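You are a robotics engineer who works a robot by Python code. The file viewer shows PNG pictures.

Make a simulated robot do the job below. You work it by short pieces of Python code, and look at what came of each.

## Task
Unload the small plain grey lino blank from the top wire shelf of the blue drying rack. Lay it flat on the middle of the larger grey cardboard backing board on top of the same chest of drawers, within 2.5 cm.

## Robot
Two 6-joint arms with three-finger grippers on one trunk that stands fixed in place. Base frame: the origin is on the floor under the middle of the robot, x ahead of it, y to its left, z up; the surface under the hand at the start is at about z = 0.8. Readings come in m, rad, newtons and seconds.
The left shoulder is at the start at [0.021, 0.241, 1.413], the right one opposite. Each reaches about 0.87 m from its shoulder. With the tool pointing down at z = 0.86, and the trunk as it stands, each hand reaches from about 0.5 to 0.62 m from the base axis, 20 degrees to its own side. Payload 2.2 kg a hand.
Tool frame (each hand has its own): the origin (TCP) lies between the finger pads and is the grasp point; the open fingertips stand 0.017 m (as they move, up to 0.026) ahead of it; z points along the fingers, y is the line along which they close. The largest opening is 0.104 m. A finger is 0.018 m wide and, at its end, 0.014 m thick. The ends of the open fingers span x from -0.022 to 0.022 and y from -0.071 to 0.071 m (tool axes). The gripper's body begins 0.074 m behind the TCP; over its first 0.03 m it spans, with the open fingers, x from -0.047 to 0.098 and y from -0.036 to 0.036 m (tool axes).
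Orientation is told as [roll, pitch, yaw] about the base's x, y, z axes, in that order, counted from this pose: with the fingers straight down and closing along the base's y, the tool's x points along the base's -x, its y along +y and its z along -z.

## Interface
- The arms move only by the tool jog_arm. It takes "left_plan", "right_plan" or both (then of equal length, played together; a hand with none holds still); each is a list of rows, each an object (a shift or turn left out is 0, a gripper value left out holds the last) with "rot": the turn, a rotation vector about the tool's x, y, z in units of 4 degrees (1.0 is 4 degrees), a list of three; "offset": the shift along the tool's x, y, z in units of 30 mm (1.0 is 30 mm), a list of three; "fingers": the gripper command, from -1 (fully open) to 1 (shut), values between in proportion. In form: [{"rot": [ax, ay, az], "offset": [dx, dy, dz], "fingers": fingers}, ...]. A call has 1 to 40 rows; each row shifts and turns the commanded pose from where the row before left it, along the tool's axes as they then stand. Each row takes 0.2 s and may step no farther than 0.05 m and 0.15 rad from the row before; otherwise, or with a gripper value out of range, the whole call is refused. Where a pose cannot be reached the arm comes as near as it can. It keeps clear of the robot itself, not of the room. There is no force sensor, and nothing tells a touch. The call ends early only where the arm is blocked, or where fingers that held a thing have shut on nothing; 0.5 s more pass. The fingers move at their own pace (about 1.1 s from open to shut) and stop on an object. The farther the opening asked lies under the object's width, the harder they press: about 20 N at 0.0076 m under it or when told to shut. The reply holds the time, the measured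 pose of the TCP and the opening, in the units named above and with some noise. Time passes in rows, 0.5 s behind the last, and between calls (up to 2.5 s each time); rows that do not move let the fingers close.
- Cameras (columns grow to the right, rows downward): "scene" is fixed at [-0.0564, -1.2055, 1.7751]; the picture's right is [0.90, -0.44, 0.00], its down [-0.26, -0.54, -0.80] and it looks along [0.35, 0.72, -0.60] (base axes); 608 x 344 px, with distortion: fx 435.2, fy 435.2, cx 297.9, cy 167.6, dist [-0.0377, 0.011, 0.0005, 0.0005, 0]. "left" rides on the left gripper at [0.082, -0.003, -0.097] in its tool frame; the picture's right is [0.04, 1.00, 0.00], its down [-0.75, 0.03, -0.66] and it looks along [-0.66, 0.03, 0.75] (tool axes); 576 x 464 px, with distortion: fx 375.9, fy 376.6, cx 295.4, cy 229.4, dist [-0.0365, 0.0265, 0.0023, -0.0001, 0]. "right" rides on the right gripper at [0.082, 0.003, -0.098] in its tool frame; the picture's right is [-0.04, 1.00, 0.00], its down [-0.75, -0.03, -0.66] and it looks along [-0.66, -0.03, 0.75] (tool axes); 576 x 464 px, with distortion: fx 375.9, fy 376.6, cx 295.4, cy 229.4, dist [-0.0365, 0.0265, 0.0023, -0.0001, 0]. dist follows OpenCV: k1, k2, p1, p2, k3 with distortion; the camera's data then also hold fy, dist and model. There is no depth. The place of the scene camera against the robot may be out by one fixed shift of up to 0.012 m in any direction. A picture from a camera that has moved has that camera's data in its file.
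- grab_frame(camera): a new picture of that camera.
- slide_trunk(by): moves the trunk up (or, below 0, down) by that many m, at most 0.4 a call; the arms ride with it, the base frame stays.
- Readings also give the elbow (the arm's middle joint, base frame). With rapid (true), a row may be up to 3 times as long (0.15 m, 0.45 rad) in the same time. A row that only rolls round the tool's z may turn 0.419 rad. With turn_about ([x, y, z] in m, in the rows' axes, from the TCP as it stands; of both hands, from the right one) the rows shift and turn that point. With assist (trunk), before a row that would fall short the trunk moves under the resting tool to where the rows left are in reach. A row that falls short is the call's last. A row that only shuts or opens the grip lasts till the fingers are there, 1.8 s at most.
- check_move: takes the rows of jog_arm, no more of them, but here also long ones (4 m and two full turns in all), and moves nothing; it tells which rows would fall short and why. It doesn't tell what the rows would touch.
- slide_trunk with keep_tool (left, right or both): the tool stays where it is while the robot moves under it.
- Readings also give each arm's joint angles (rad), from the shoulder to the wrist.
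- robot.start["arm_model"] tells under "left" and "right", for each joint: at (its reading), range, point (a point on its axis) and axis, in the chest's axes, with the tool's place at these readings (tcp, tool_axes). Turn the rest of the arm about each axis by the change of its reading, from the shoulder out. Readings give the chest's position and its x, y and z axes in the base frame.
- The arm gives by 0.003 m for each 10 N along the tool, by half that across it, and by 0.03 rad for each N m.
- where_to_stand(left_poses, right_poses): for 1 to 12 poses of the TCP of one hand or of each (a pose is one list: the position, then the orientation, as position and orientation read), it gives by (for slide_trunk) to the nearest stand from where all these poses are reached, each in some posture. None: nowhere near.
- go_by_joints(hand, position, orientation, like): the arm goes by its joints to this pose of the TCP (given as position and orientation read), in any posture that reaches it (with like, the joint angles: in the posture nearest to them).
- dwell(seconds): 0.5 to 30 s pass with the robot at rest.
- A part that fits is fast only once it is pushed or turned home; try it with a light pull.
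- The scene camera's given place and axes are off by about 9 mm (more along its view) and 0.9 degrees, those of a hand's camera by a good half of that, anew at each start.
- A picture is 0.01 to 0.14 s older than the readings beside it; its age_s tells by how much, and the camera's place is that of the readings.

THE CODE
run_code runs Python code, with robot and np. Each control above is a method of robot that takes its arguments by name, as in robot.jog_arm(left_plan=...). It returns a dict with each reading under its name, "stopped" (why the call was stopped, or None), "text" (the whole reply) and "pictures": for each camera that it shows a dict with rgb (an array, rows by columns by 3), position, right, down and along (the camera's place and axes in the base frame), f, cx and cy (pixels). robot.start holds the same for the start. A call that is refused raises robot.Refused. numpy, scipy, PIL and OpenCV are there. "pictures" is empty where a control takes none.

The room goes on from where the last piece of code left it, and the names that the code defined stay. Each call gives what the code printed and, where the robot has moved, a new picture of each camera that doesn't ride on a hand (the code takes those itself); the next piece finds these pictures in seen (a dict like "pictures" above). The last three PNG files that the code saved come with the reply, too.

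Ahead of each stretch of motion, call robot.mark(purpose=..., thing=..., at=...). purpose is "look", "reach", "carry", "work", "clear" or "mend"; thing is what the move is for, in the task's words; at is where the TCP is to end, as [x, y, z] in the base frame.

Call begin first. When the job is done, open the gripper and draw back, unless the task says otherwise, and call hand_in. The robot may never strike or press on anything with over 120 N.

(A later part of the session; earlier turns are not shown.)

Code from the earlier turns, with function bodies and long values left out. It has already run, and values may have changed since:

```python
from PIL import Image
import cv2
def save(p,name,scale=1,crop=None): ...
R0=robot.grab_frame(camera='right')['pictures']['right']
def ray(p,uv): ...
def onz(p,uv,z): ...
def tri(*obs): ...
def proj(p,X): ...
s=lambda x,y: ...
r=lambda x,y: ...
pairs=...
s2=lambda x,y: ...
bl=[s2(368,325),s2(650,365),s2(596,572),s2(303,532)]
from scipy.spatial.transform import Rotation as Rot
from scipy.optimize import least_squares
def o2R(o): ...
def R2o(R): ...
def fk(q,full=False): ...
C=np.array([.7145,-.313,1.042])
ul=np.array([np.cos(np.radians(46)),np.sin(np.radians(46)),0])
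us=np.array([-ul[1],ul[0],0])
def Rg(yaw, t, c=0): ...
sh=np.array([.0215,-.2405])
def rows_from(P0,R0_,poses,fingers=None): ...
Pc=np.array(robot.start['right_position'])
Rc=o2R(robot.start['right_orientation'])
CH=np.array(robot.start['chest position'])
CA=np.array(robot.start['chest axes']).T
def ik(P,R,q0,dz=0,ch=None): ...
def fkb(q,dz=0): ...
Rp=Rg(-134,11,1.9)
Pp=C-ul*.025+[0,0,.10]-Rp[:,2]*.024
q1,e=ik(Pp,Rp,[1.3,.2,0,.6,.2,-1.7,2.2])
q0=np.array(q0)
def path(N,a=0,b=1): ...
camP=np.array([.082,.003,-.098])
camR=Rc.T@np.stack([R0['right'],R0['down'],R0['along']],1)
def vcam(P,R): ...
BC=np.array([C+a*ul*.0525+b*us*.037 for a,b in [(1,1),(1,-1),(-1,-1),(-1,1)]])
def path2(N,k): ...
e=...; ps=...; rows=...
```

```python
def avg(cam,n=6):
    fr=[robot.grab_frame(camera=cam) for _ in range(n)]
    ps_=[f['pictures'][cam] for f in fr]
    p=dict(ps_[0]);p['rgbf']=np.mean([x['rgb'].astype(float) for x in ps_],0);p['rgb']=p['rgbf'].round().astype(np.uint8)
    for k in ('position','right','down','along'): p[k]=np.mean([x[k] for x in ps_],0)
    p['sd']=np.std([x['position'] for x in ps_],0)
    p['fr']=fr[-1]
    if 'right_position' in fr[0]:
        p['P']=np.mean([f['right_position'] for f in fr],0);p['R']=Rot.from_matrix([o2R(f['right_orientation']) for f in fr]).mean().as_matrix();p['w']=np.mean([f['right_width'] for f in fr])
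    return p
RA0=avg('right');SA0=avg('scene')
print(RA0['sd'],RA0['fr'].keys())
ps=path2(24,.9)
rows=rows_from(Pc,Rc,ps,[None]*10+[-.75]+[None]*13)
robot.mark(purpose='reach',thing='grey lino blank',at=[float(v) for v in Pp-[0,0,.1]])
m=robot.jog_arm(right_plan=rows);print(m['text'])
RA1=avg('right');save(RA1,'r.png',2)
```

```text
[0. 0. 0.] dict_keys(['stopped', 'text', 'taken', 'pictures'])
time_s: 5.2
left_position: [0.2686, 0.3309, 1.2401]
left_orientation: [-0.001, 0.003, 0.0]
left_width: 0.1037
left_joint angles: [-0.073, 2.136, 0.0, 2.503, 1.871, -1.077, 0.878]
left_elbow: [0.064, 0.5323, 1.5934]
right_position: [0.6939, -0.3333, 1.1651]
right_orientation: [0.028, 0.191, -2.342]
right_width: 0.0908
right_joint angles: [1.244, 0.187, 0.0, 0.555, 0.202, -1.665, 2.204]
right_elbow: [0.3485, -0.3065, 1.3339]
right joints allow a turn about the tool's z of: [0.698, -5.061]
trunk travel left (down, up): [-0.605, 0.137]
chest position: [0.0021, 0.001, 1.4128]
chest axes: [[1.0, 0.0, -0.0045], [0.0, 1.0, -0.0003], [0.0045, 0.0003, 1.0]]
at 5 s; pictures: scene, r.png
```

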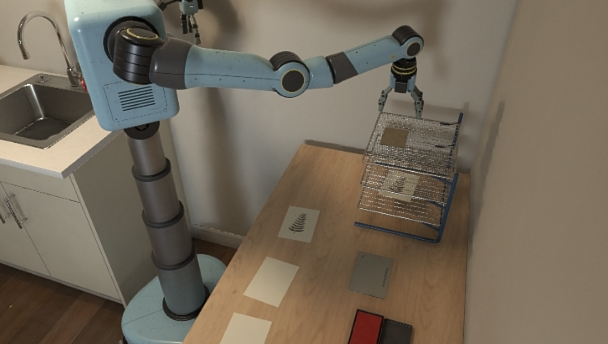

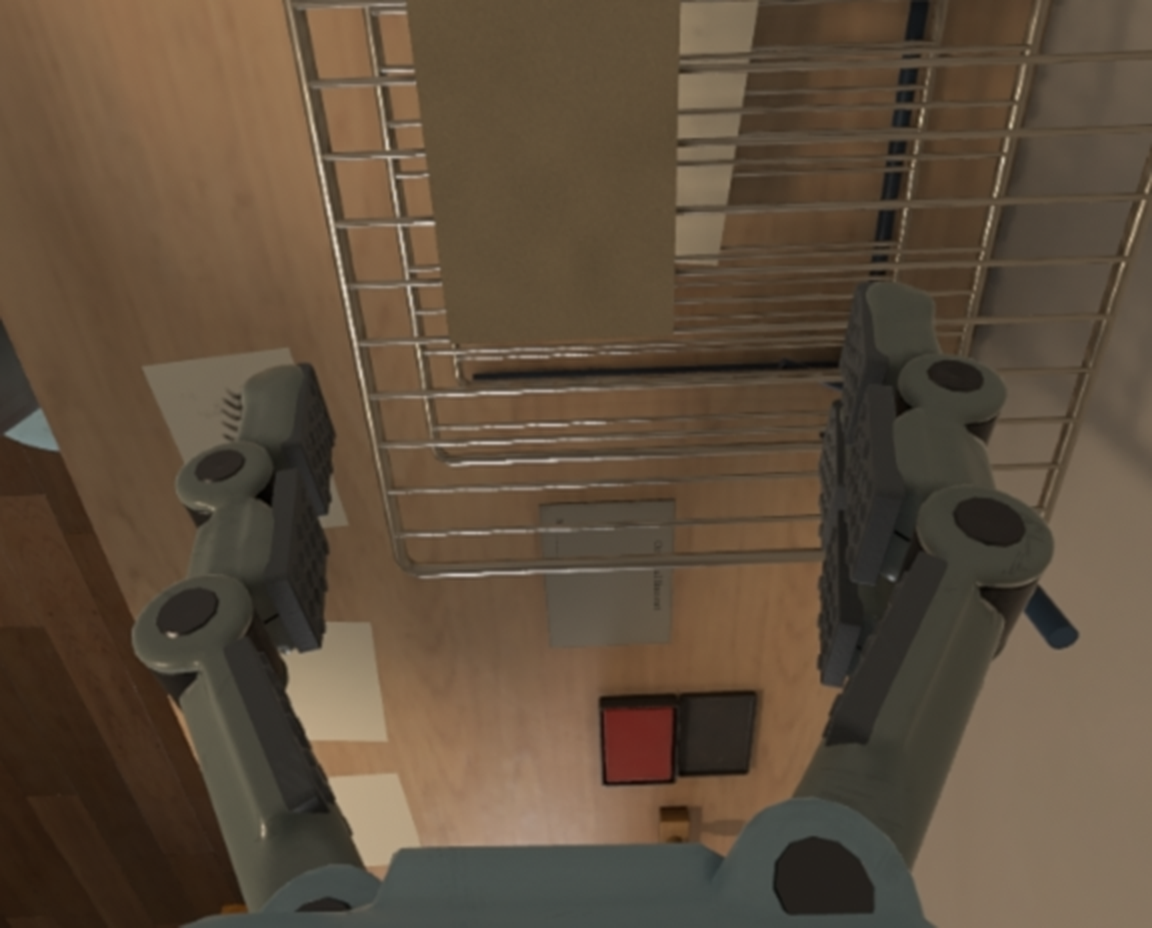

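```python
m1=m
print({k:v for k,v in RA1.items() if k in('position','right','down','along','sd')},RA1['fr']['text'])
SA1=avg('scene')
def tiles(items,name,half=12,sc=12,cols=4,gain=1.5):
    T=[]
    for lab,p,(u,v) in items:
        M=np.array([[sc,0,-(u-half)*sc],[0,sc,-(v-half)*sc]],float)
        t=cv2.warpAffine(p['rgb'],M,(2*half*sc,2*half*sc),flags=cv2.INTER_CUBIC)
        t=np.clip(t.astype(float)*gain,0,255).astype(np.uint8).copy()
        c=half*sc
        cv2.circle(t,(c,c),2,(255,0,0),-1)
        for k in range(-half,half+1,2):
            cv2.line(t,(c+k*sc,0),(c+k*sc,10 if k==0 else 5),(0,255,0));cv2.line(t,(0,c+k*sc),(10 if k==0 else 5,c+k*sc),(0,255,0))
        cv2.putText(t,lab,(12,25),0,.5,(255,255,0),1);T.append(t)
    while len(T)%cols: T.append(np.zeros_like(T[0]))
    Image.fromarray(np.vstack([np.hstack(T[i:i+cols]) for i in range(0,len(T),cols)])).save(name)
O={k:{'S':a,'R0':b} for k,(a,b) in pairs.items()}
for k,v in {'b1':(539,504),'b2':(676,499),'b3':(671,643),'b4':(551,647),'foot':(474,377),'posttop':(1064,635),'shelf1':(459,380),'shelf2':(441,460),'ink':(749,774),'fern':(290,348)}.items(): O[k]['R1']=r(*v)
O['print']['R1']=r(718,265)
O['k2']={'S':bl[2],'R0':(350+352/5-.4,120+858/5-.4),'R1':r(674,335)}
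O['k3']={'S':bl[3],'R1':r(448,343)}
O['shelf3']={'S':s2(90,742),'R1':r(407,571)}
CAM={'S':SA0,'R0':RA0,'R1':RA1}
it=[(k+' '+c,CAM[c],uv) for k in O for c,uv in O[k].items()]
tiles(it[:24],'a.png',10,10,6);tiles(it[24:],'b.png',10,10,6)
for k in O: print(k,*tri(*[(CAM[c],uv) for c,uv in O[k].items()]))
save(SA1,'s.png',8,(360,40,470,160))
```

```text
{'position': array([ 0.7385, -0.2881,  1.279 ]), 'right': array([ 0.6851, -0.7283,  0.0192]), 'down': array([-0.6371, -0.5861,  0.5006]), 'along': array([-0.3532, -0.3551, -0.8655]), 'sd': array([0., 0., 0.])} taken
b1 [ 0.4932 -0.4841  0.8071] [0.0040822841932236864, 0.003961617885388782, 0.005140236375447919]
b2 [ 0.5655 -0.556   0.8071] [0.004464600995117014, 0.003352124506838166, 0.004102221874712931]
b3 [ 0.4618 -0.6594  0.8065] [0.004152793810287816, 0.0029610870872786685, 0.00421380116505682]
b4 [ 0.391  -0.5868  0.8069] [0.004401887381176111, 0.002839931388816805, 0.004740008357437326]
foot [ 0.542  -0.3819  0.8111] [0.0033786998330473618, 0.0048200687962310276, 0.0043293632118194215]
posttop [ 0.7215 -0.5652  1.071 ] [0.005401220851764383, 0.0036440538423919595, 0.004959139853194599]
bend [ 0.719  -0.5657  0.8201] [0.005574814658946071, 0.005574814658946183]
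shelf1 [ 0.5561 -0.3677  0.8608] [0.004345554528326044, 0.0054149415498831515, 0.005302494552105034]
shelf2 [ 0.5553 -0.3698  0.9516] [0.00303479795398114, 0.0025277791246230683, 0.0031445884784746256]
shelf3far [ 0.7554 -0.1693  1.0501] [0.00576933192722338, 0.0057693319272233]
print [ 0.7112 -0.4272  0.8691] [0.006732571484218038, 0.005213666092444563, 0.0047600802361955985]
print2 [ 0.6447 -0.3511  0.8731] [0.0022168624498780168, 0.002216862449878122]
fern [ 0.4728 -0.2775  0.8069] [0.0027965538775660192, 0.0037980796369197645, 0.0024337096328301768]
ink [ 0.4505 -0.7614  0.8591] [0.01834319529225844, 0.019884314190114216, 0.01526462100208713]
k2 [ 0.6982 -0.3744  1.0469] [0.005965064657979162, 0.005537071373770462, 0.003758885694707508]
k3 [ 0.6473 -0.3207  1.0489] [0.0032919546191692117, 0.0032919546191693405]
shelf3 [ 0.5563 -0.3675  1.0418] [0.0015948959036541097, 0.0015948959036538783]
at 5 s; pictures: a.png, b.png, s.png
```

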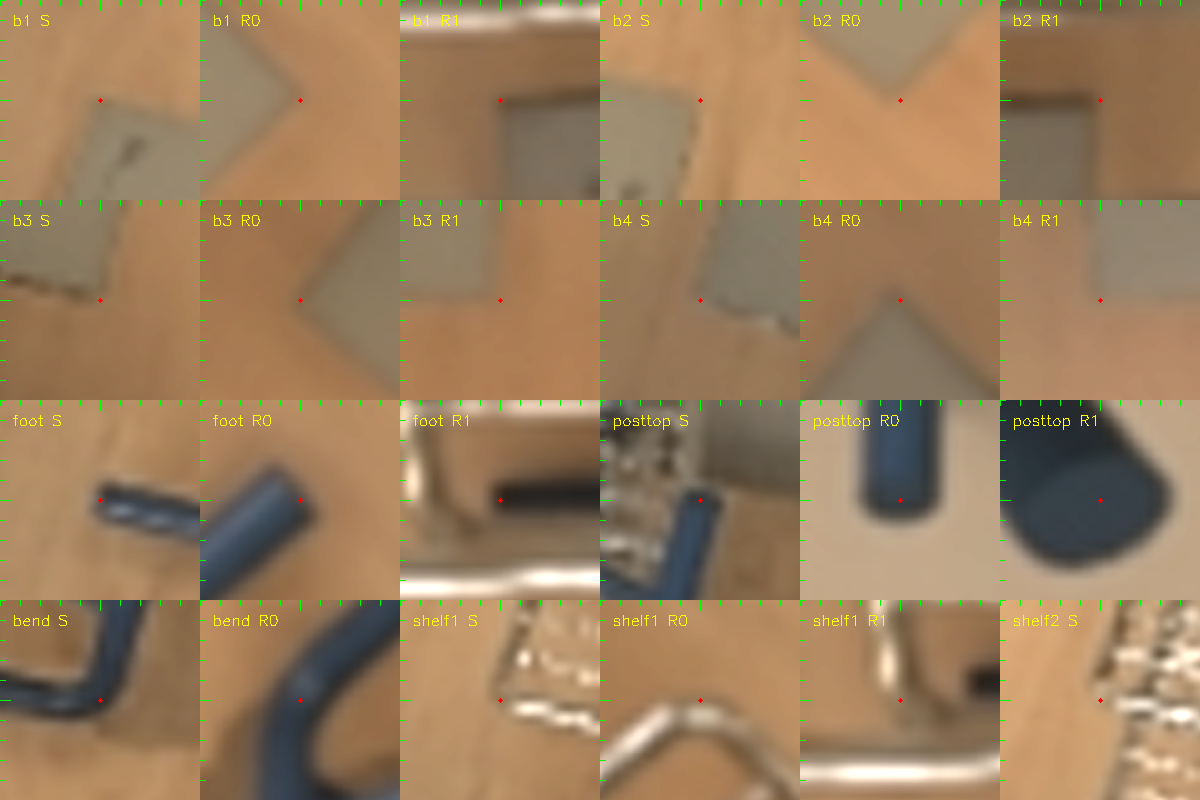

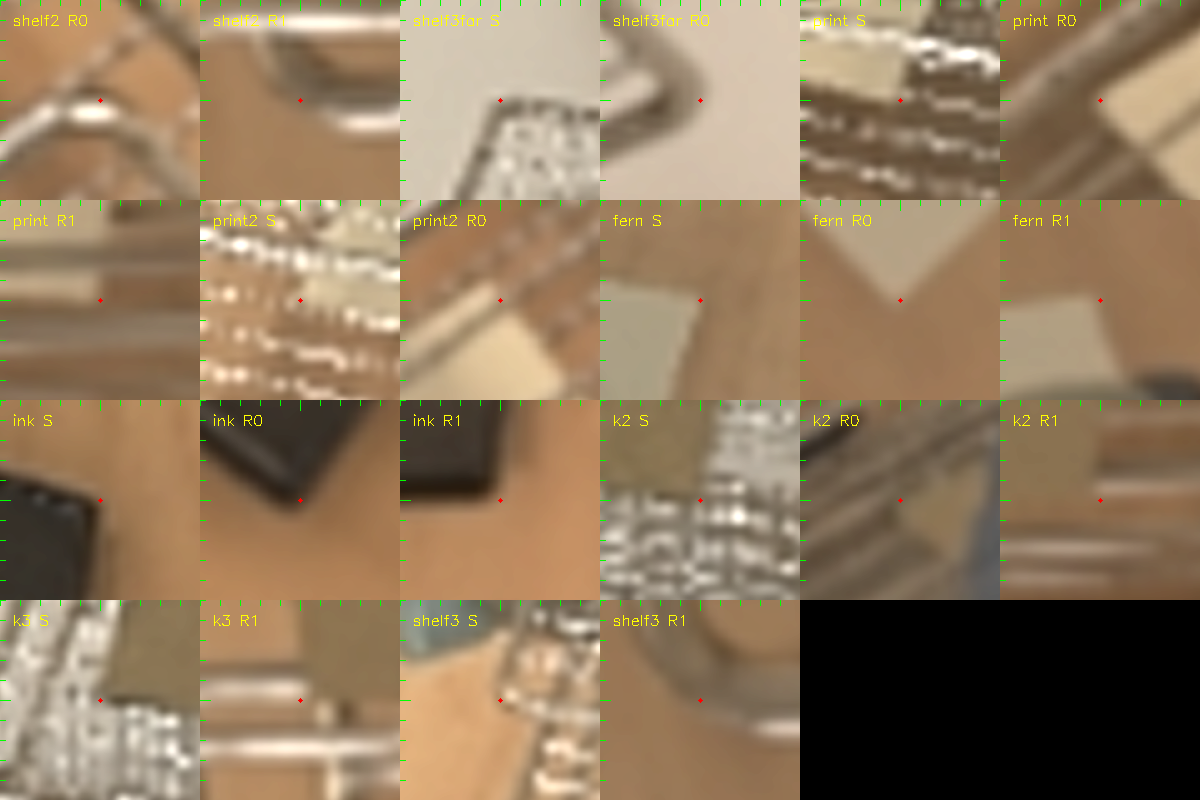

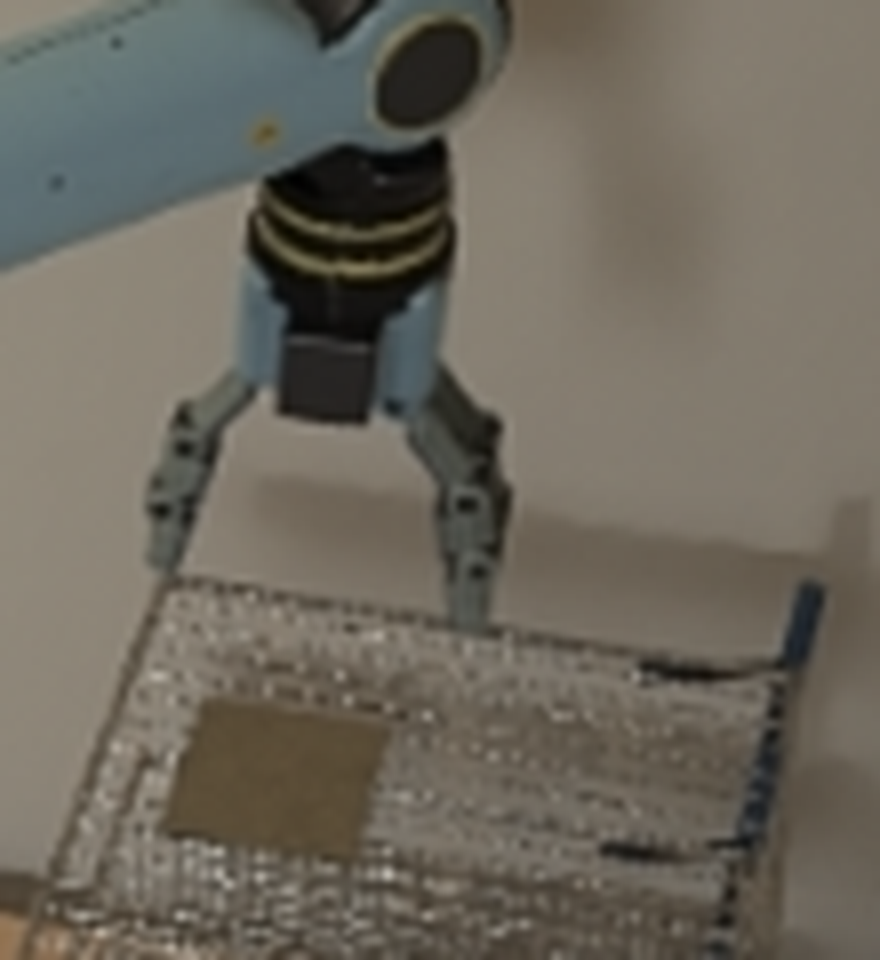

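```python
def adj(k,c,dx,dy): O[k][c]=(O[k][c][0]+dx/10,O[k][c][1]+dy/10)
for a in [('b1','S',-4,-3),('b1','R0',0,-5),('b1','R1',0,4),('b2','S',0,-3),('b2','R0',-5,0),('b2','R1',-2,3),('b3','S',0,-4),('b3','R0',-2,2),('b3','R1',-3,-2),('b4','S',-3,0),('b4','R0',-4,-10),('b4','R1',-3,0),
 ('foot','S',-2,-3),('foot','R0',-5,-8),('foot','R1',-5,-2),('posttop','S',0,0),('posttop','R0',0,3),('posttop','R1',-10,11),('print','S',0,2),('print','R0',0,2),('print','R1',-2,-1),('print2','S',-3,3),('print2','R0',-5,-18),('fern','S',0,-2),('fern','R0',0,2),('fern','R1',-8,-3),('k2','S',-2,0),('k2','R0',-3,8),('k2','R1',-2,-2),('k3','S',0,-2),('k3','R1',5,0)]: adj(*a)
for k in ('ink','bend','shelf1','shelf2','shelf3far','shelf3'): O.pop(k)
s3=lambda x,y:((x+.5)/2.5-.5,(y+.5)/2.5-.5)
O['fernB']={'S':s3(724,515),'R1':r(144,366)}
O['fernC']={'S':s3(776,607),'R1':r(348,526)}
O['fernB']['R0']=r(1075,8)
O['p1']={'S':s3(749,669),'R1':r(371,622)}
O['p2']={'S':s3(696,768),'R1':r(387,740)}
O['p3']={'S':s3(680,804),'R1':r(397,773)}
O['red1']={'S':s(413,1188),'R0':r(347,82),'R1':r(673,707)}
O['red2']={'S':s(292,1157),'R0':r(397,8),'R1':r(604,709)}
it=[(k+' '+c,CAM[c],uv) for k in list(O)[-7:] for c,uv in O[k].items()]
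tiles(it,'a.png',10,10,6)
save(RA1,'r.png',8,(55,165,185,345));save(RA1,'r2.png',6,(395,130,535,360))
```

```text
at 5 s; pictures: a.png, r.png, r2.png
```

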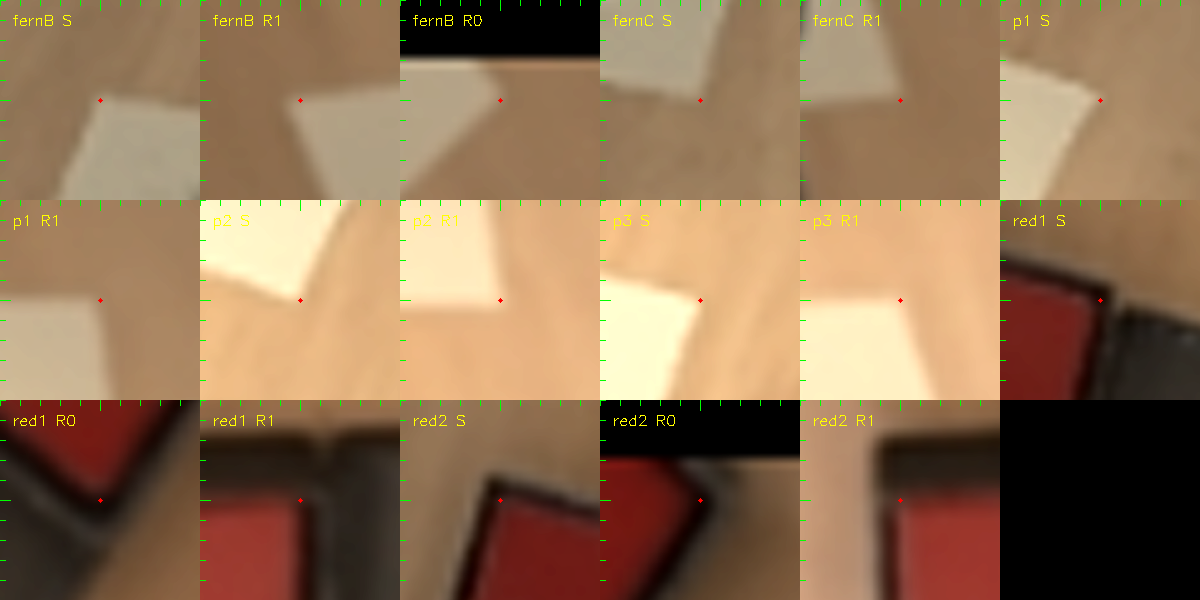

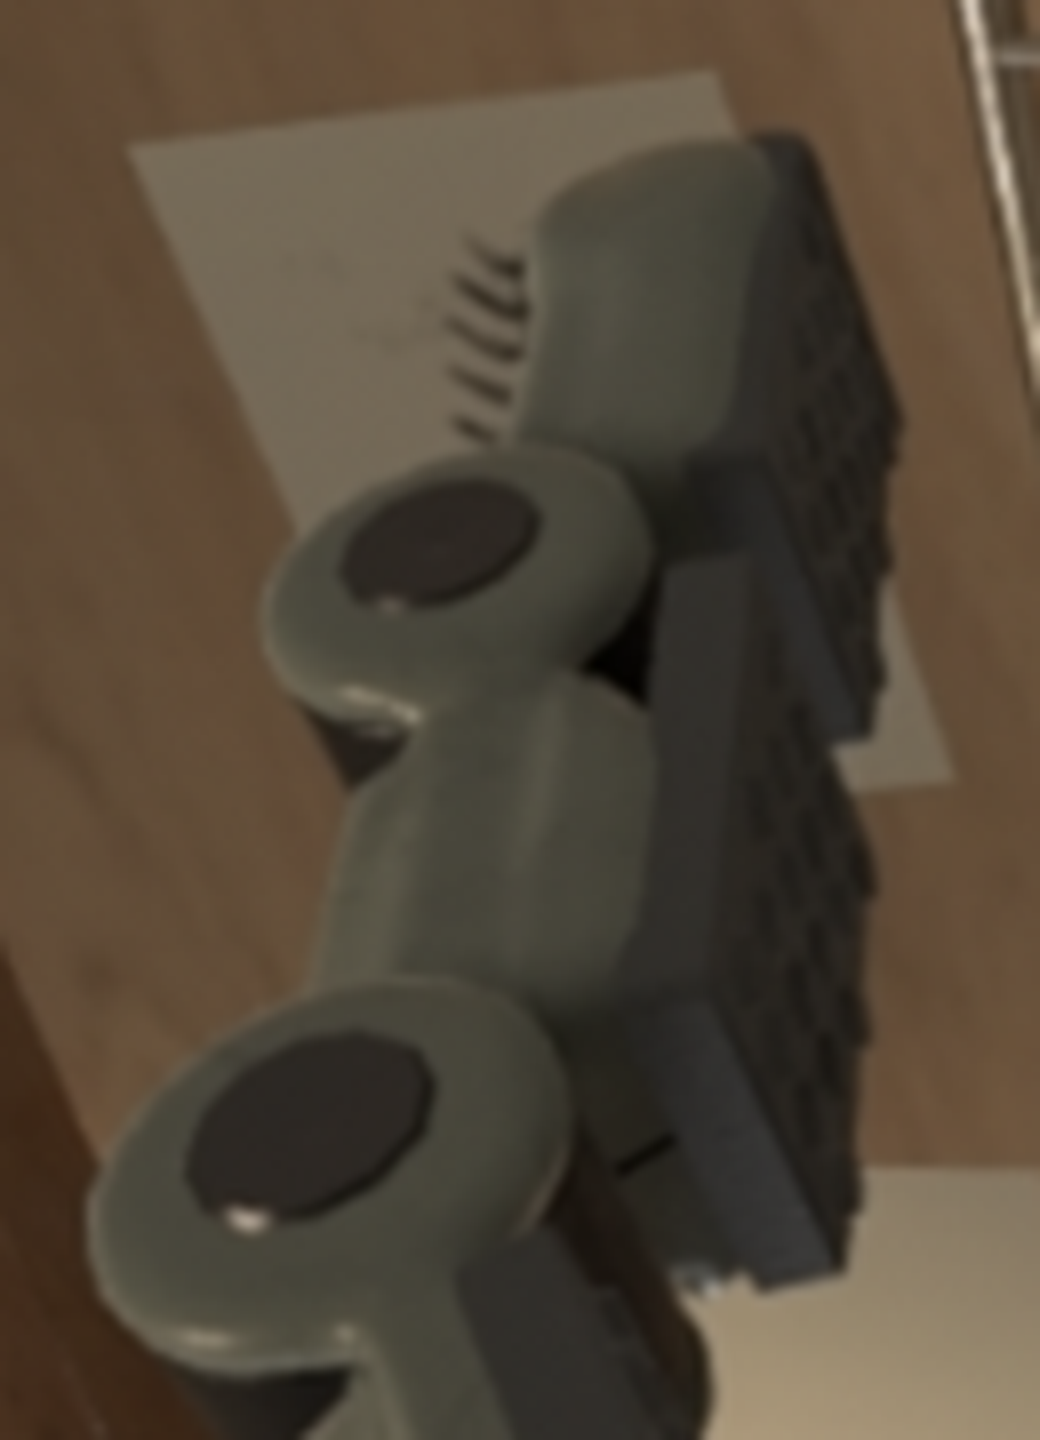

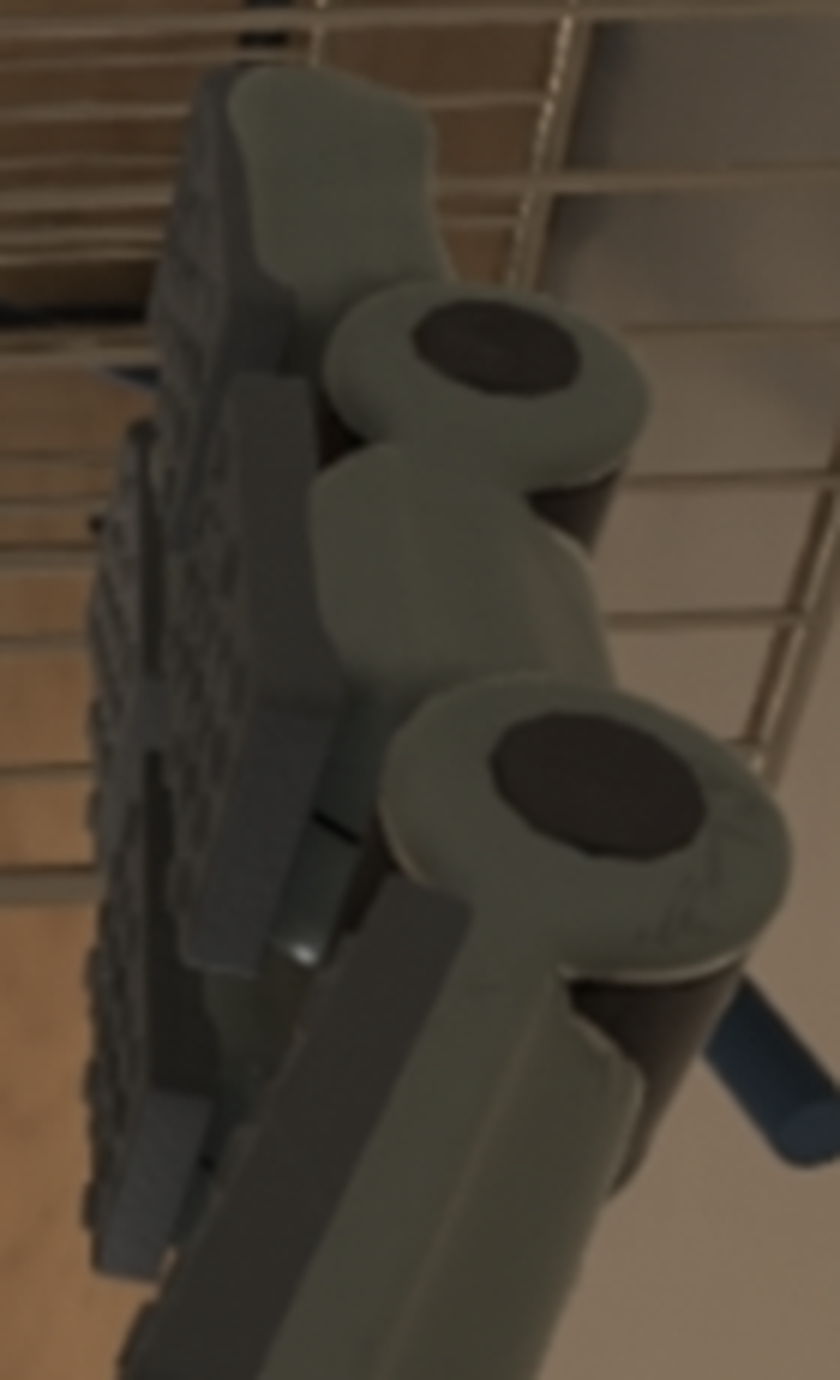

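```python
for a in [('fernB','S',0,-5),('fernB','R1',-13,1),('fernB','R0',2,-4),('fernC','S',0,-1),('fernC','R1',1,-3),('p1','S',-2,-5),('p1','R1',-3,-1),('p2','S',0,1),('p2','R1',1,5),('p3','S',1,0),('p3','R1',0,-2),('red1','S',-3,-1),('red1','R0',0,-5),('red1','R1',0,0),('red2','S',0,-3),('red2','R0',0,-2),('red2','R1',-2,-3)]: adj(*a)
def cm(p):
    return Rot.from_matrix(np.stack([p['right'],p['down'],p['along']],1)).as_matrix()
# given hand-eye
for p,mm in ((RA0,robot.start),(RA1,m1)):
    Rr=o2R(mm['right_orientation']);print(Rr.T@(p['position']-mm['right_position']),Rot.from_matrix(Rr.T@cm(p)).as_rotvec())
Rr=o2R(m1['right_orientation']);camP=Rr.T@(RA1['position']-m1['right_position']);camR=Rr.T@cm(RA1)
def corr(p,d):
    M=cm(p);M2=M@Rot.from_rotvec(d[3:]).as_matrix()
    return dict(p,position=p['position']+M@d[:3],right=M2[:,0],down=M2[:,1],along=M2[:,2])
TC=dict(RA1,position=camP,right=camR[:,0],down=camR[:,1],along=camR[:,2])
tips1={'Tn':((155.1,181.4),-1),'Tf':((167.7,217.7),-1),'An':((427.9,140.9),1),'Af':((419.2,181.2),1),'Bn':((415.9,200.4),1),'Bf':((409.1,233.8),1)}
def tippos(tc,tips,w):
    out={}
    for k,(uv,sg) in tips.items():
        o,d=ray(tc,uv);out[k]=o+d*(sg*w/2-o[1])/d[1]
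    return out
print(tippos(TC,tips1,.0908))
flat=['fern','fernB','fernC','p1','p2','p3']
def BA(O,CAM,usetips=True):
    ks=list(O);cs=[c for c in CAM if c!='S']
    X0=np.array([tri(*[(CAM[c],uv) for c,uv in O[k].items()])[0] for k in ks])
    n0=12+6*len(cs)
    def cams(x):
        cc={'S':corr(CAM['S'],x[:6])}
        for i,c in enumerate(cs): cc[c]=corr(CAM[c],x[6:12]+x[12+6*i:18+6*i])
        return cc
    def f(x):
        cc=cams(x);X=dict(zip(ks,x[n0:].reshape(-1,3)));res=[]
        for c in cc:
            kk=[k for k in ks if c in O[k]]
            res+=list(((proj(cc[c],np.array([X[k] for k in kk]))-np.array([O[k][c] for k in kk]))/.35).ravel())
        res+=list(x[:3]/.009)+list(x[3:6]/.01)+list(x[6:9]/.003)+list(x[9:12]/.006)
        for i in range(len(cs)): res+=list(x[12+6*i:15+6*i]/.0003)+list(x[15+6*i:18+6*i]/.001)
        zf=np.mean([X[k][2] for k in flat])
        res+=[(X[k][2]-zf)/.0003 for k in flat]+[(X[k][2]-zf-.0015)/.0007 for k in('b1','b2','b3','b4')]
        if usetips:
            t=tippos(corr(TC,x[6:12]),tips1,.0908)
            res+=[(t['Tn'][0]+t['Tf'][0])/2/.0007,(t['An'][0]+t['Bf'][0]+t['Af'][0]+t['Bn'][0])/4/.0007,((t['Tn'][2]+t['Tf'][2])/2-np.mean([t[k][2] for k in('An','Af','Bn','Bf')]))/.0007]
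        return np.array(res)
    s_=least_squares(f,np.r_[np.zeros(n0),X0.ravel()],loss='soft_l1',x_scale=.001)
    x=s_.x;cov=np.linalg.inv(s_.jac.T@s_.jac);sd=np.sqrt(np.diag(cov))
    print('rms',np.sqrt(np.mean(s_.fun**2)),'S',x[:6],'H',x[6:12],sd[6:12])
    X=dict(zip(ks,x[n0:].reshape(-1,3)))
    for i,k in enumerate(ks): print(k,X[k],sd[n0+3*i:n0+3*i+3])
    print(tippos(corr(TC,x[6:12]),tips1,.0908))
    return x,cams(x),X
x,cc,X=BA(O,CAM,False)
x,cc,X=BA(O,CAM,True)
```

```text
[ 0.0825  0.0032 -0.0984] [-0.5532 -0.5728  1.5362]
[ 0.084   0.0033 -0.0997] [-0.5515 -0.5751  1.535 ]
{'Tn': array([ 0.0174, -0.0454,  0.0028]), 'Tf': array([ 0.0019, -0.0454,  0.0031]), 'An': array([0.0221, 0.0454, 0.0148]), 'Af': array([0.0056, 0.0454, 0.0152]), 'Bn': array([-0.0026,  0.0454,  0.0145]), 'Bf': array([-0.0194,  0.0454,  0.0143])}
rms 0.5597872255946992 S [ 0.0002 -0.0055 -0.0027 -0.0101 -0.0039  0.0066] H [ 0.0022 -0.0028 -0.0008  0.0001  0.0019 -0.002 ] [0.0015 0.0027 0.0028 0.0021 0.0029 0.0041]
b1 [ 0.4906 -0.4841  0.7979] [0.0009 0.0009 0.0055]
b2 [ 0.5645 -0.557   0.798 ] [0.0009 0.0008 0.0055]
b3 [ 0.4603 -0.661   0.7979] [0.0013 0.0013 0.0055]
b4 [ 0.3871 -0.5879  0.7978] [0.0014 0.0013 0.0055]
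foot [ 0.5399 -0.38    0.7996] [0.0009 0.0012 0.0056]
posttop [ 0.7223 -0.5651  1.0655] [0.0011 0.0011 0.0041]
print [ 0.712 -0.426  0.858] [0.0012 0.0009 0.0054]
print2 [ 0.6484 -0.3425  0.8524] [0.0028 0.002  0.0064]
fern [ 0.4701 -0.2743  0.7964] [0.0014 0.0019 0.0055]
k2 [ 0.6988 -0.3734  1.039 ] [0.0011 0.001  0.0044]
k3 [ 0.6446 -0.3202  1.0379] [0.0013 0.0013 0.0046]
fernB [ 0.3899 -0.2075  0.7964] [0.0018 0.0024 0.0055]
fernC [ 0.3751 -0.3882  0.7964] [0.0015 0.0017 0.0055]
p1 [ 0.3045 -0.4582  0.7963] [0.0018 0.0019 0.0055]
p2 [ 0.1933 -0.5556  0.7964] [0.0024 0.0023 0.0055]
p3 [ 0.162  -0.5888  0.7964] [0.0025 0.0024 0.0055]
red1 [ 0.4155 -0.7105  0.8095] [0.0016 0.0016 0.0054]
red2 [ 0.3719 -0.6663  0.8085] [0.0016 0.0016 0.0054]
{'Tn': array([ 0.0165, -0.0454,  0.0092]), 'Tf': array([ 0.0001, -0.0454,  0.0096]), 'An': array([0.0284, 0.0454, 0.0093]), 'Af': array([0.013 , 0.0454, 0.0096]), 'Bn': array([0.0053, 0.0454, 0.0089]), 'Bf': array([-0.0104,  0.0454,  0.0086])}
rms 0.7865083870207397 S [ 0.0081 -0.0045  0.0175 -0.0097 -0.0068  0.0018] H [ 0.0023  0.0013  0.0059 -0.0004  0.0032 -0.0079] [0.0003 0.003  0.0036 0.0026 0.0019 0.0036]
b1 [ 0.4917 -0.4859  0.8059] [0.0014 0.0008 0.006 ]
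b2 [ 0.5645 -0.5568  0.8059] [0.0015 0.0008 0.006 ]
b3 [ 0.4631 -0.6594  0.8058] [0.0019 0.0011 0.006 ]
b4 [ 0.391  -0.5882  0.8057] [0.0018 0.001  0.006 ]
foot [ 0.5393 -0.3839  0.8077] [0.0011 0.001  0.006 ]
posttop [ 0.7192 -0.5632  1.0674] [0.0013 0.0013 0.005 ]
print [ 0.7079 -0.4277  0.8649] [0.0012 0.0009 0.006 ]
print2 [ 0.6454 -0.3464  0.8593] [0.0027 0.0018 0.0067]
fern [ 0.4704 -0.2809  0.8044] [0.0011 0.0015 0.006 ]
k2 [ 0.6952 -0.3761  1.0421] [0.001  0.0009 0.0053]
k3 [ 0.6422 -0.3248  1.041 ] [0.001  0.0008 0.0054]
fernB [ 0.3915 -0.2159  0.8045] [0.0012 0.0019 0.006 ]
fernC [ 0.378  -0.393   0.8044] [0.0016 0.0013 0.006 ]
p1 [ 0.3092 -0.4619  0.8042] [0.002  0.0015 0.006 ]
p2 [ 0.2008 -0.5579  0.8043] [0.0025 0.0018 0.006 ]
p3 [ 0.1703 -0.5907  0.8044] [0.0026 0.0018 0.006 ]
red1 [ 0.4194 -0.7083  0.817 ] [0.0021 0.0013 0.006 ]
red2 [ 0.3765 -0.6653  0.816 ] [0.002  0.0012 0.006 ]
{'Tn': array([ 0.0088, -0.0454,  0.0113]), 'Tf': array([-0.0078, -0.0454,  0.0119]), 'An': array([0.0209, 0.0454, 0.0122]), 'Af': array([0.0055, 0.0454, 0.0122]), 'Bn': array([-0.0021,  0.0454,  0.0114]), 'Bf': array([-0.0175,  0.0454,  0.0109])}
at 5 s; pictures: none, as the robot has not moved
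```

```python
tips0={'Tn':(r(260,375),-1),'Tf':(r(289,448),-1),'An':(r(913,291),1),'Af':(r(892,372),1),'Bn':(r(882,411),1),'Bf':(r(865,478),1)}
tiles([(k+' 0',RA0,v[0]) for k,v in tips0.items()]+[(k+' 1',RA1,v[0]) for k,v in tips1.items()],'a.png',12,8,6,gain=2)
save(RA0,'r.png',6,(40,170,170,345))
```

```text
at 5 s; pictures: a.png, r.png
```

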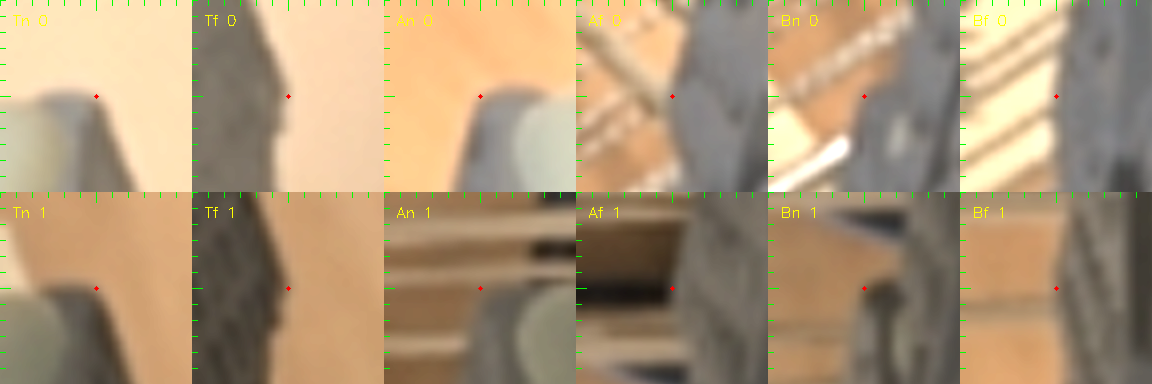

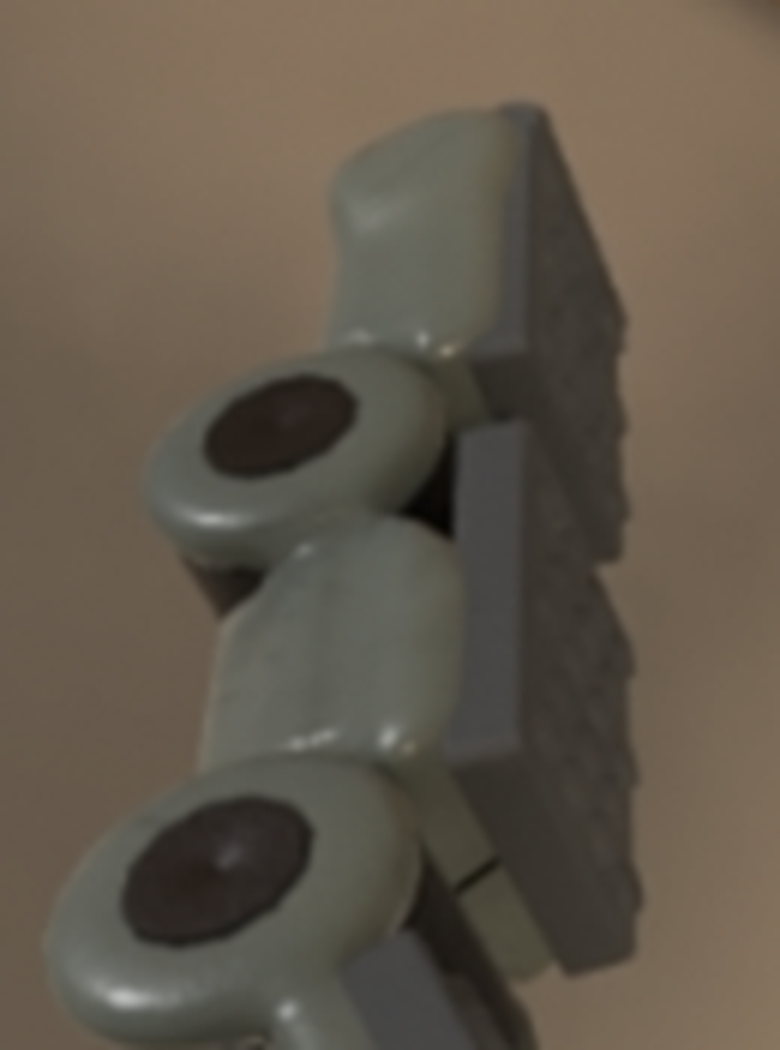

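```python
camP=np.array([.0823,.003,-.0983])
camR=Rot.from_rotvec([[-0.5532,-0.5728,1.5362],[-0.5515,-0.5751,1.535]]).mean().as_matrix();print(camR.T)
TC=dict(RA1,position=camP,right=camR[:,0],down=camR[:,1],along=camR[:,2])
TIPS=[tips0,tips1]
def tipmodel(wv,pt,g,z):
    return {'Tn':[wv/2,-g/2,z],'Tf':[-wv/2,-g/2,z],'An':[pt/2+wv/2,g/2,z],'Af':[pt/2-wv/2,g/2,z],'Bn':[-pt/2+wv/2,g/2,z],'Bf':[-pt/2-wv/2,g/2,z]}
def BA(O,CAM,extra=None,show=None):
    ks=list(O);cs=[c for c in CAM if c!='S']
    X0=np.array([tri(*[(CAM[c],uv) for c,uv in O[k].items()])[0] for k in ks])
    n1=12+6*len(cs);n0=n1+2+2*len(TIPS)
    def cams(x):
        cc={'S':corr(CAM['S'],x[:6])}
        for i,c in enumerate(cs): cc[c]=corr(CAM[c],x[6:12]+x[12+6*i:18+6*i])
        return cc
    def f(x):
        cc=cams(x);X=dict(zip(ks,x[n0:].reshape(-1,3)));res=[]
        for c in cc:
            kk=[k for k in ks if c in O[k]]
            res+=list(((proj(cc[c],np.array([X[k] for k in kk]))-np.array([O[k][c] for k in kk]))/.3).ravel())
        res+=list(x[:3]/[.007,.007,.011])+list(x[3:6]/.01)+list(x[6:9]/[.003,.003,.005])+list(x[9:12]/.006)
        for i in range(len(cs)): res+=list(x[12+6*i:15+6*i]/.0005)+list(x[15+6*i:18+6*i]/.002)
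        zf=np.mean([X[k][2] for k in flat])
        res+=[(X[k][2]-zf)/.0003 for k in flat]+[(X[k][2]-zf-.0015)/.0007 for k in('b1','b2','b3','b4')]
        res+=[(X['k2'][2]-X['k3'][2])/.0005]
        tc=corr(TC,x[6:12]);wv,pt=x[n1:n1+2]
        for j,tp in enumerate(TIPS):
            tm=tipmodel(wv,pt,*x[n1+2+2*j:n1+4+2*j])
            for k in tp: res+=list((proj(tc,np.array(tm[k]))[0]-tp[k][0])/([.7,1] if k[1]=='n' else [.7,2]))
        res+=[(x[n1+3]-.0167)/.0007,(pt-.0255)/.0007]
        if extra: res+=extra(cc,X)
        return np.array(res)
    s_=least_squares(f,np.r_[np.zeros(n1),.017,.0255,[.1,.02]*len(TIPS),X0.ravel()],loss='soft_l1',x_scale=.001)
    x=s_.x;cov=np.linalg.inv(s_.jac.T@s_.jac);sd=np.sqrt(np.diag(cov))
    print('rms',np.sqrt(np.mean(s_.fun**2)),'S',x[:6],'H',x[6:12],sd[6:12],'\nviews',x[12:n1].reshape(-1,6),'\ntips',x[n1:n0],sd[n1:n0])
    X=dict(zip(ks,x[n0:].reshape(-1,3)))
    for i,k in enumerate(ks):
        if show is None or k in show: print(k,X[k],sd[n0+3*i:n0+3*i+3])
    return x,cams(x),X
x,cc,X=BA(O,CAM)
tc=corr(TC,x[6:12])
def onx(p,uv,xx):
    o,d=ray(p,uv);return o+d*(xx-o[0])/d[0]
for nm,a,b,xx in [('T0',(173,481),(152,630),.0105),('T1',(220,466),(188,610),.0105),('A0',(1008,388),(1029,536),.023),('A1',(954,376),(990,522),.023)]:
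    A=onx(tc,r(*a),xx);B=onx(tc,r(*b),xx);print(nm,A,B,np.degrees(np.arctan2((A-B)[1],(A-B)[2])))
print('pad',onx(tc,(40+540/6,170+108/6),.0085),onx(tc,(40+530/6,170+350/6),.0085),onx(tc,(40+528/6,170+425/6),.009),onx(tc,(40+520/6,170+745/6),.009))
print(np.linalg.norm(X['k2']-X['k3']),[np.linalg.norm(X['b%d'%(i+1)]-X['b%d'%((i+1)%4+1)]) for i in range(4)])
```

```text
[[-0.0403  0.9992 -0.0007]
 [-0.7537 -0.0309 -0.6564]
 [-0.6559 -0.0259  0.7544]]
rms 0.6126124407192465 S [-0.001  -0.0059 -0.0021 -0.01   -0.0027  0.0083] H [ 0.0028 -0.0026 -0.0006  0.0005  0.0004 -0.0002] [0.0003 0.0006 0.0024 0.0023 0.0019 0.002 ] 
views [[-0.     -0.0001  0.0001  0.0006 -0.0001 -0.0001]
 [ 0.      0.     -0.0001 -0.0007  0.0004 -0.0001]] 
tips [0.0172 0.0255 0.1159 0.0167 0.0986 0.0201] [0.0005 0.0005 0.0019 0.0007 0.0017 0.0009]
b1 [ 0.4904 -0.484   0.7982] [0.0009 0.001  0.0023]
b2 [ 0.5641 -0.5571  0.7983] [0.001  0.001  0.0023]
b3 [ 0.4598 -0.6607  0.7982] [0.0012 0.0012 0.0023]
b4 [ 0.3868 -0.5875  0.7982] [0.0012 0.0011 0.0023]
foot [ 0.5399 -0.3801  0.8   ] [0.0008 0.0011 0.0024]
posttop [ 0.7219 -0.5656  1.0655] [0.001  0.001  0.0018]
print [ 0.7118 -0.4265  0.8582] [0.001  0.0009 0.0023]
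print2 [ 0.6482 -0.3431  0.8529] [0.0024 0.0018 0.0037]
fern [ 0.4704 -0.2744  0.7967] [0.0009 0.0014 0.0023]
k2 [ 0.6988 -0.374   1.0389] [0.0008 0.0008 0.0019]
k3 [ 0.6451 -0.3205  1.0388] [0.0008 0.0009 0.002 ]
fernB [ 0.3905 -0.2074  0.7968] [0.0011 0.0018 0.0023]
fernC [ 0.3752 -0.388   0.7967] [0.0012 0.0013 0.0023]
p1 [ 0.3045 -0.4578  0.7966] [0.0015 0.0014 0.0023]
p2 [ 0.1932 -0.5548  0.7967] [0.0019 0.0015 0.0023]
p3 [ 0.1618 -0.588   0.7967] [0.002  0.0016 0.0023]
red1 [ 0.4149 -0.7101  0.8098] [0.0013 0.0014 0.0024]
red2 [ 0.3714 -0.6659  0.8088] [0.0013 0.0013 0.0024]
T0 [ 0.0105 -0.0605 -0.0137] [ 0.0105 -0.0514 -0.0413] -18.38379123582919
T1 [ 0.0105 -0.0544 -0.0106] [ 0.0105 -0.048  -0.0383] -12.957361593354353
A0 [ 0.023   0.0605 -0.014 ] [ 0.023   0.0514 -0.0411] 18.50433157266183
A1 [ 0.023   0.0543 -0.0108] [ 0.023   0.048  -0.0389] 12.52404519819596
pad [ 0.0085 -0.0579  0.0166] [ 0.0085 -0.0506 -0.0064] [ 0.009  -0.0483 -0.0129] [ 0.009  -0.0416 -0.0339]
0.07575209504251672 [np.float64(0.10374435164111194), np.float64(0.14707533225706962), np.float64(0.10333374252769227), np.float64(0.14643520238957058)]
at 5 s; pictures: none, as the robot has not moved
```

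```python
robot.mark(purpose='reach',thing='grey lino blank',at=[.692,-.328,1.06])
m2=robot.slide_trunk(by=-.085);print(m2['text'])
RA2=avg('right');SA2=avg('scene');save(RA2,'r.png',2);print(RA2['position'])
```

```text
time_s: 6.8
left_position: [0.2684, 0.3317, 1.1539]
left_orientation: [-0.001, 0.003, 0.0]
left_width: 0.1037
left_joint angles: [-0.045, 2.108, 0.0, 2.51, 1.859, -1.108, 0.887]
left_elbow: [0.0662, 0.5357, 1.5019]
right_position: [0.6943, -0.3327, 1.0816]
right_orientation: [0.033, 0.194, -2.341]
right_width: 0.0908
right_joint angles: [1.23, 0.188, 0.0, 0.607, 0.208, -1.688, 2.21]
right_elbow: [0.352, -0.3057, 1.2419]
trunk travel left (down, up): [-0.52, 0.222]
chest position: [0.0047, 0.0009, 1.3285]
chest axes: [[0.9999, 0.0, -0.0152], [0.0, 1.0, 0.0], [0.0152, 0.0, 0.9999]]
[ 0.7367 -0.2898  1.1946]
at 7 s; pictures: scene, r.png
```

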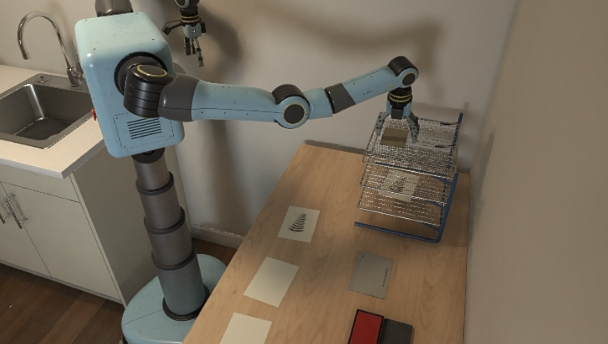

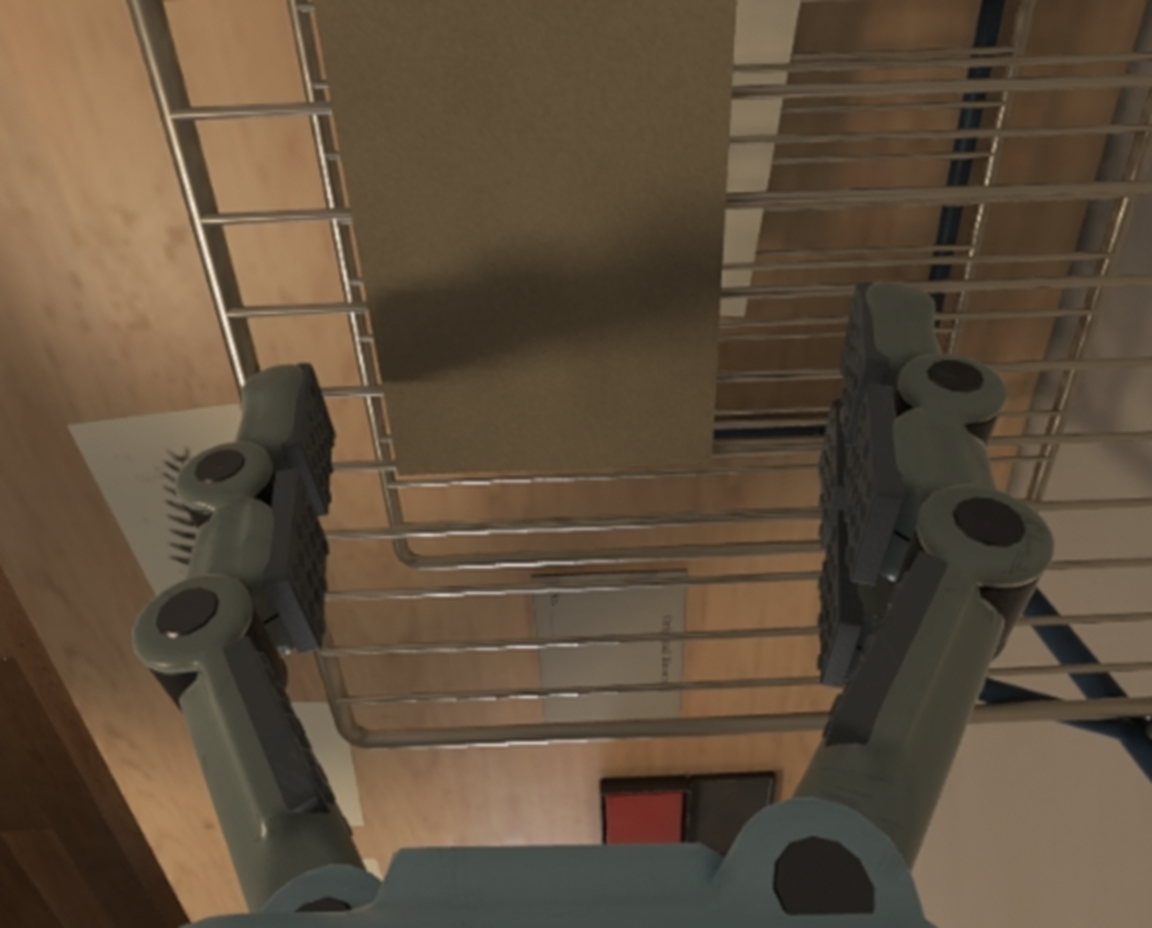

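```python
from scipy.ndimage import map_coordinates,gaussian_filter1d
CAM['R2']=RA2
for k,v in {'k2':(712,464),'k3':(398,474),'b1':(531,578),'b2':(688,572),'fernB':(68,426),'print':(745,316),'p2':(364,825),'red1':(684,790),'red2':(606,793)}.items(): O[k]['R2']=r(*v)
it=[(k+' R2',RA2,O[k]['R2']) for k in O if 'R2' in O[k]]
tiles(it,'a.png',10,10,5,gain=1.8)
def sv(p,name,sc,crop,g=1.6):
    q=dict(rgb=np.clip(p['rgbf']*g,0,255).astype(np.uint8));save(q,name,sc,crop)
sv(RA2,'r.png',5,(60,0,260,280));sv(RA2,'r2.png',5,(300,0,500,280))
```

```text
at 7 s; pictures: a.png, r.png, r2.png
```

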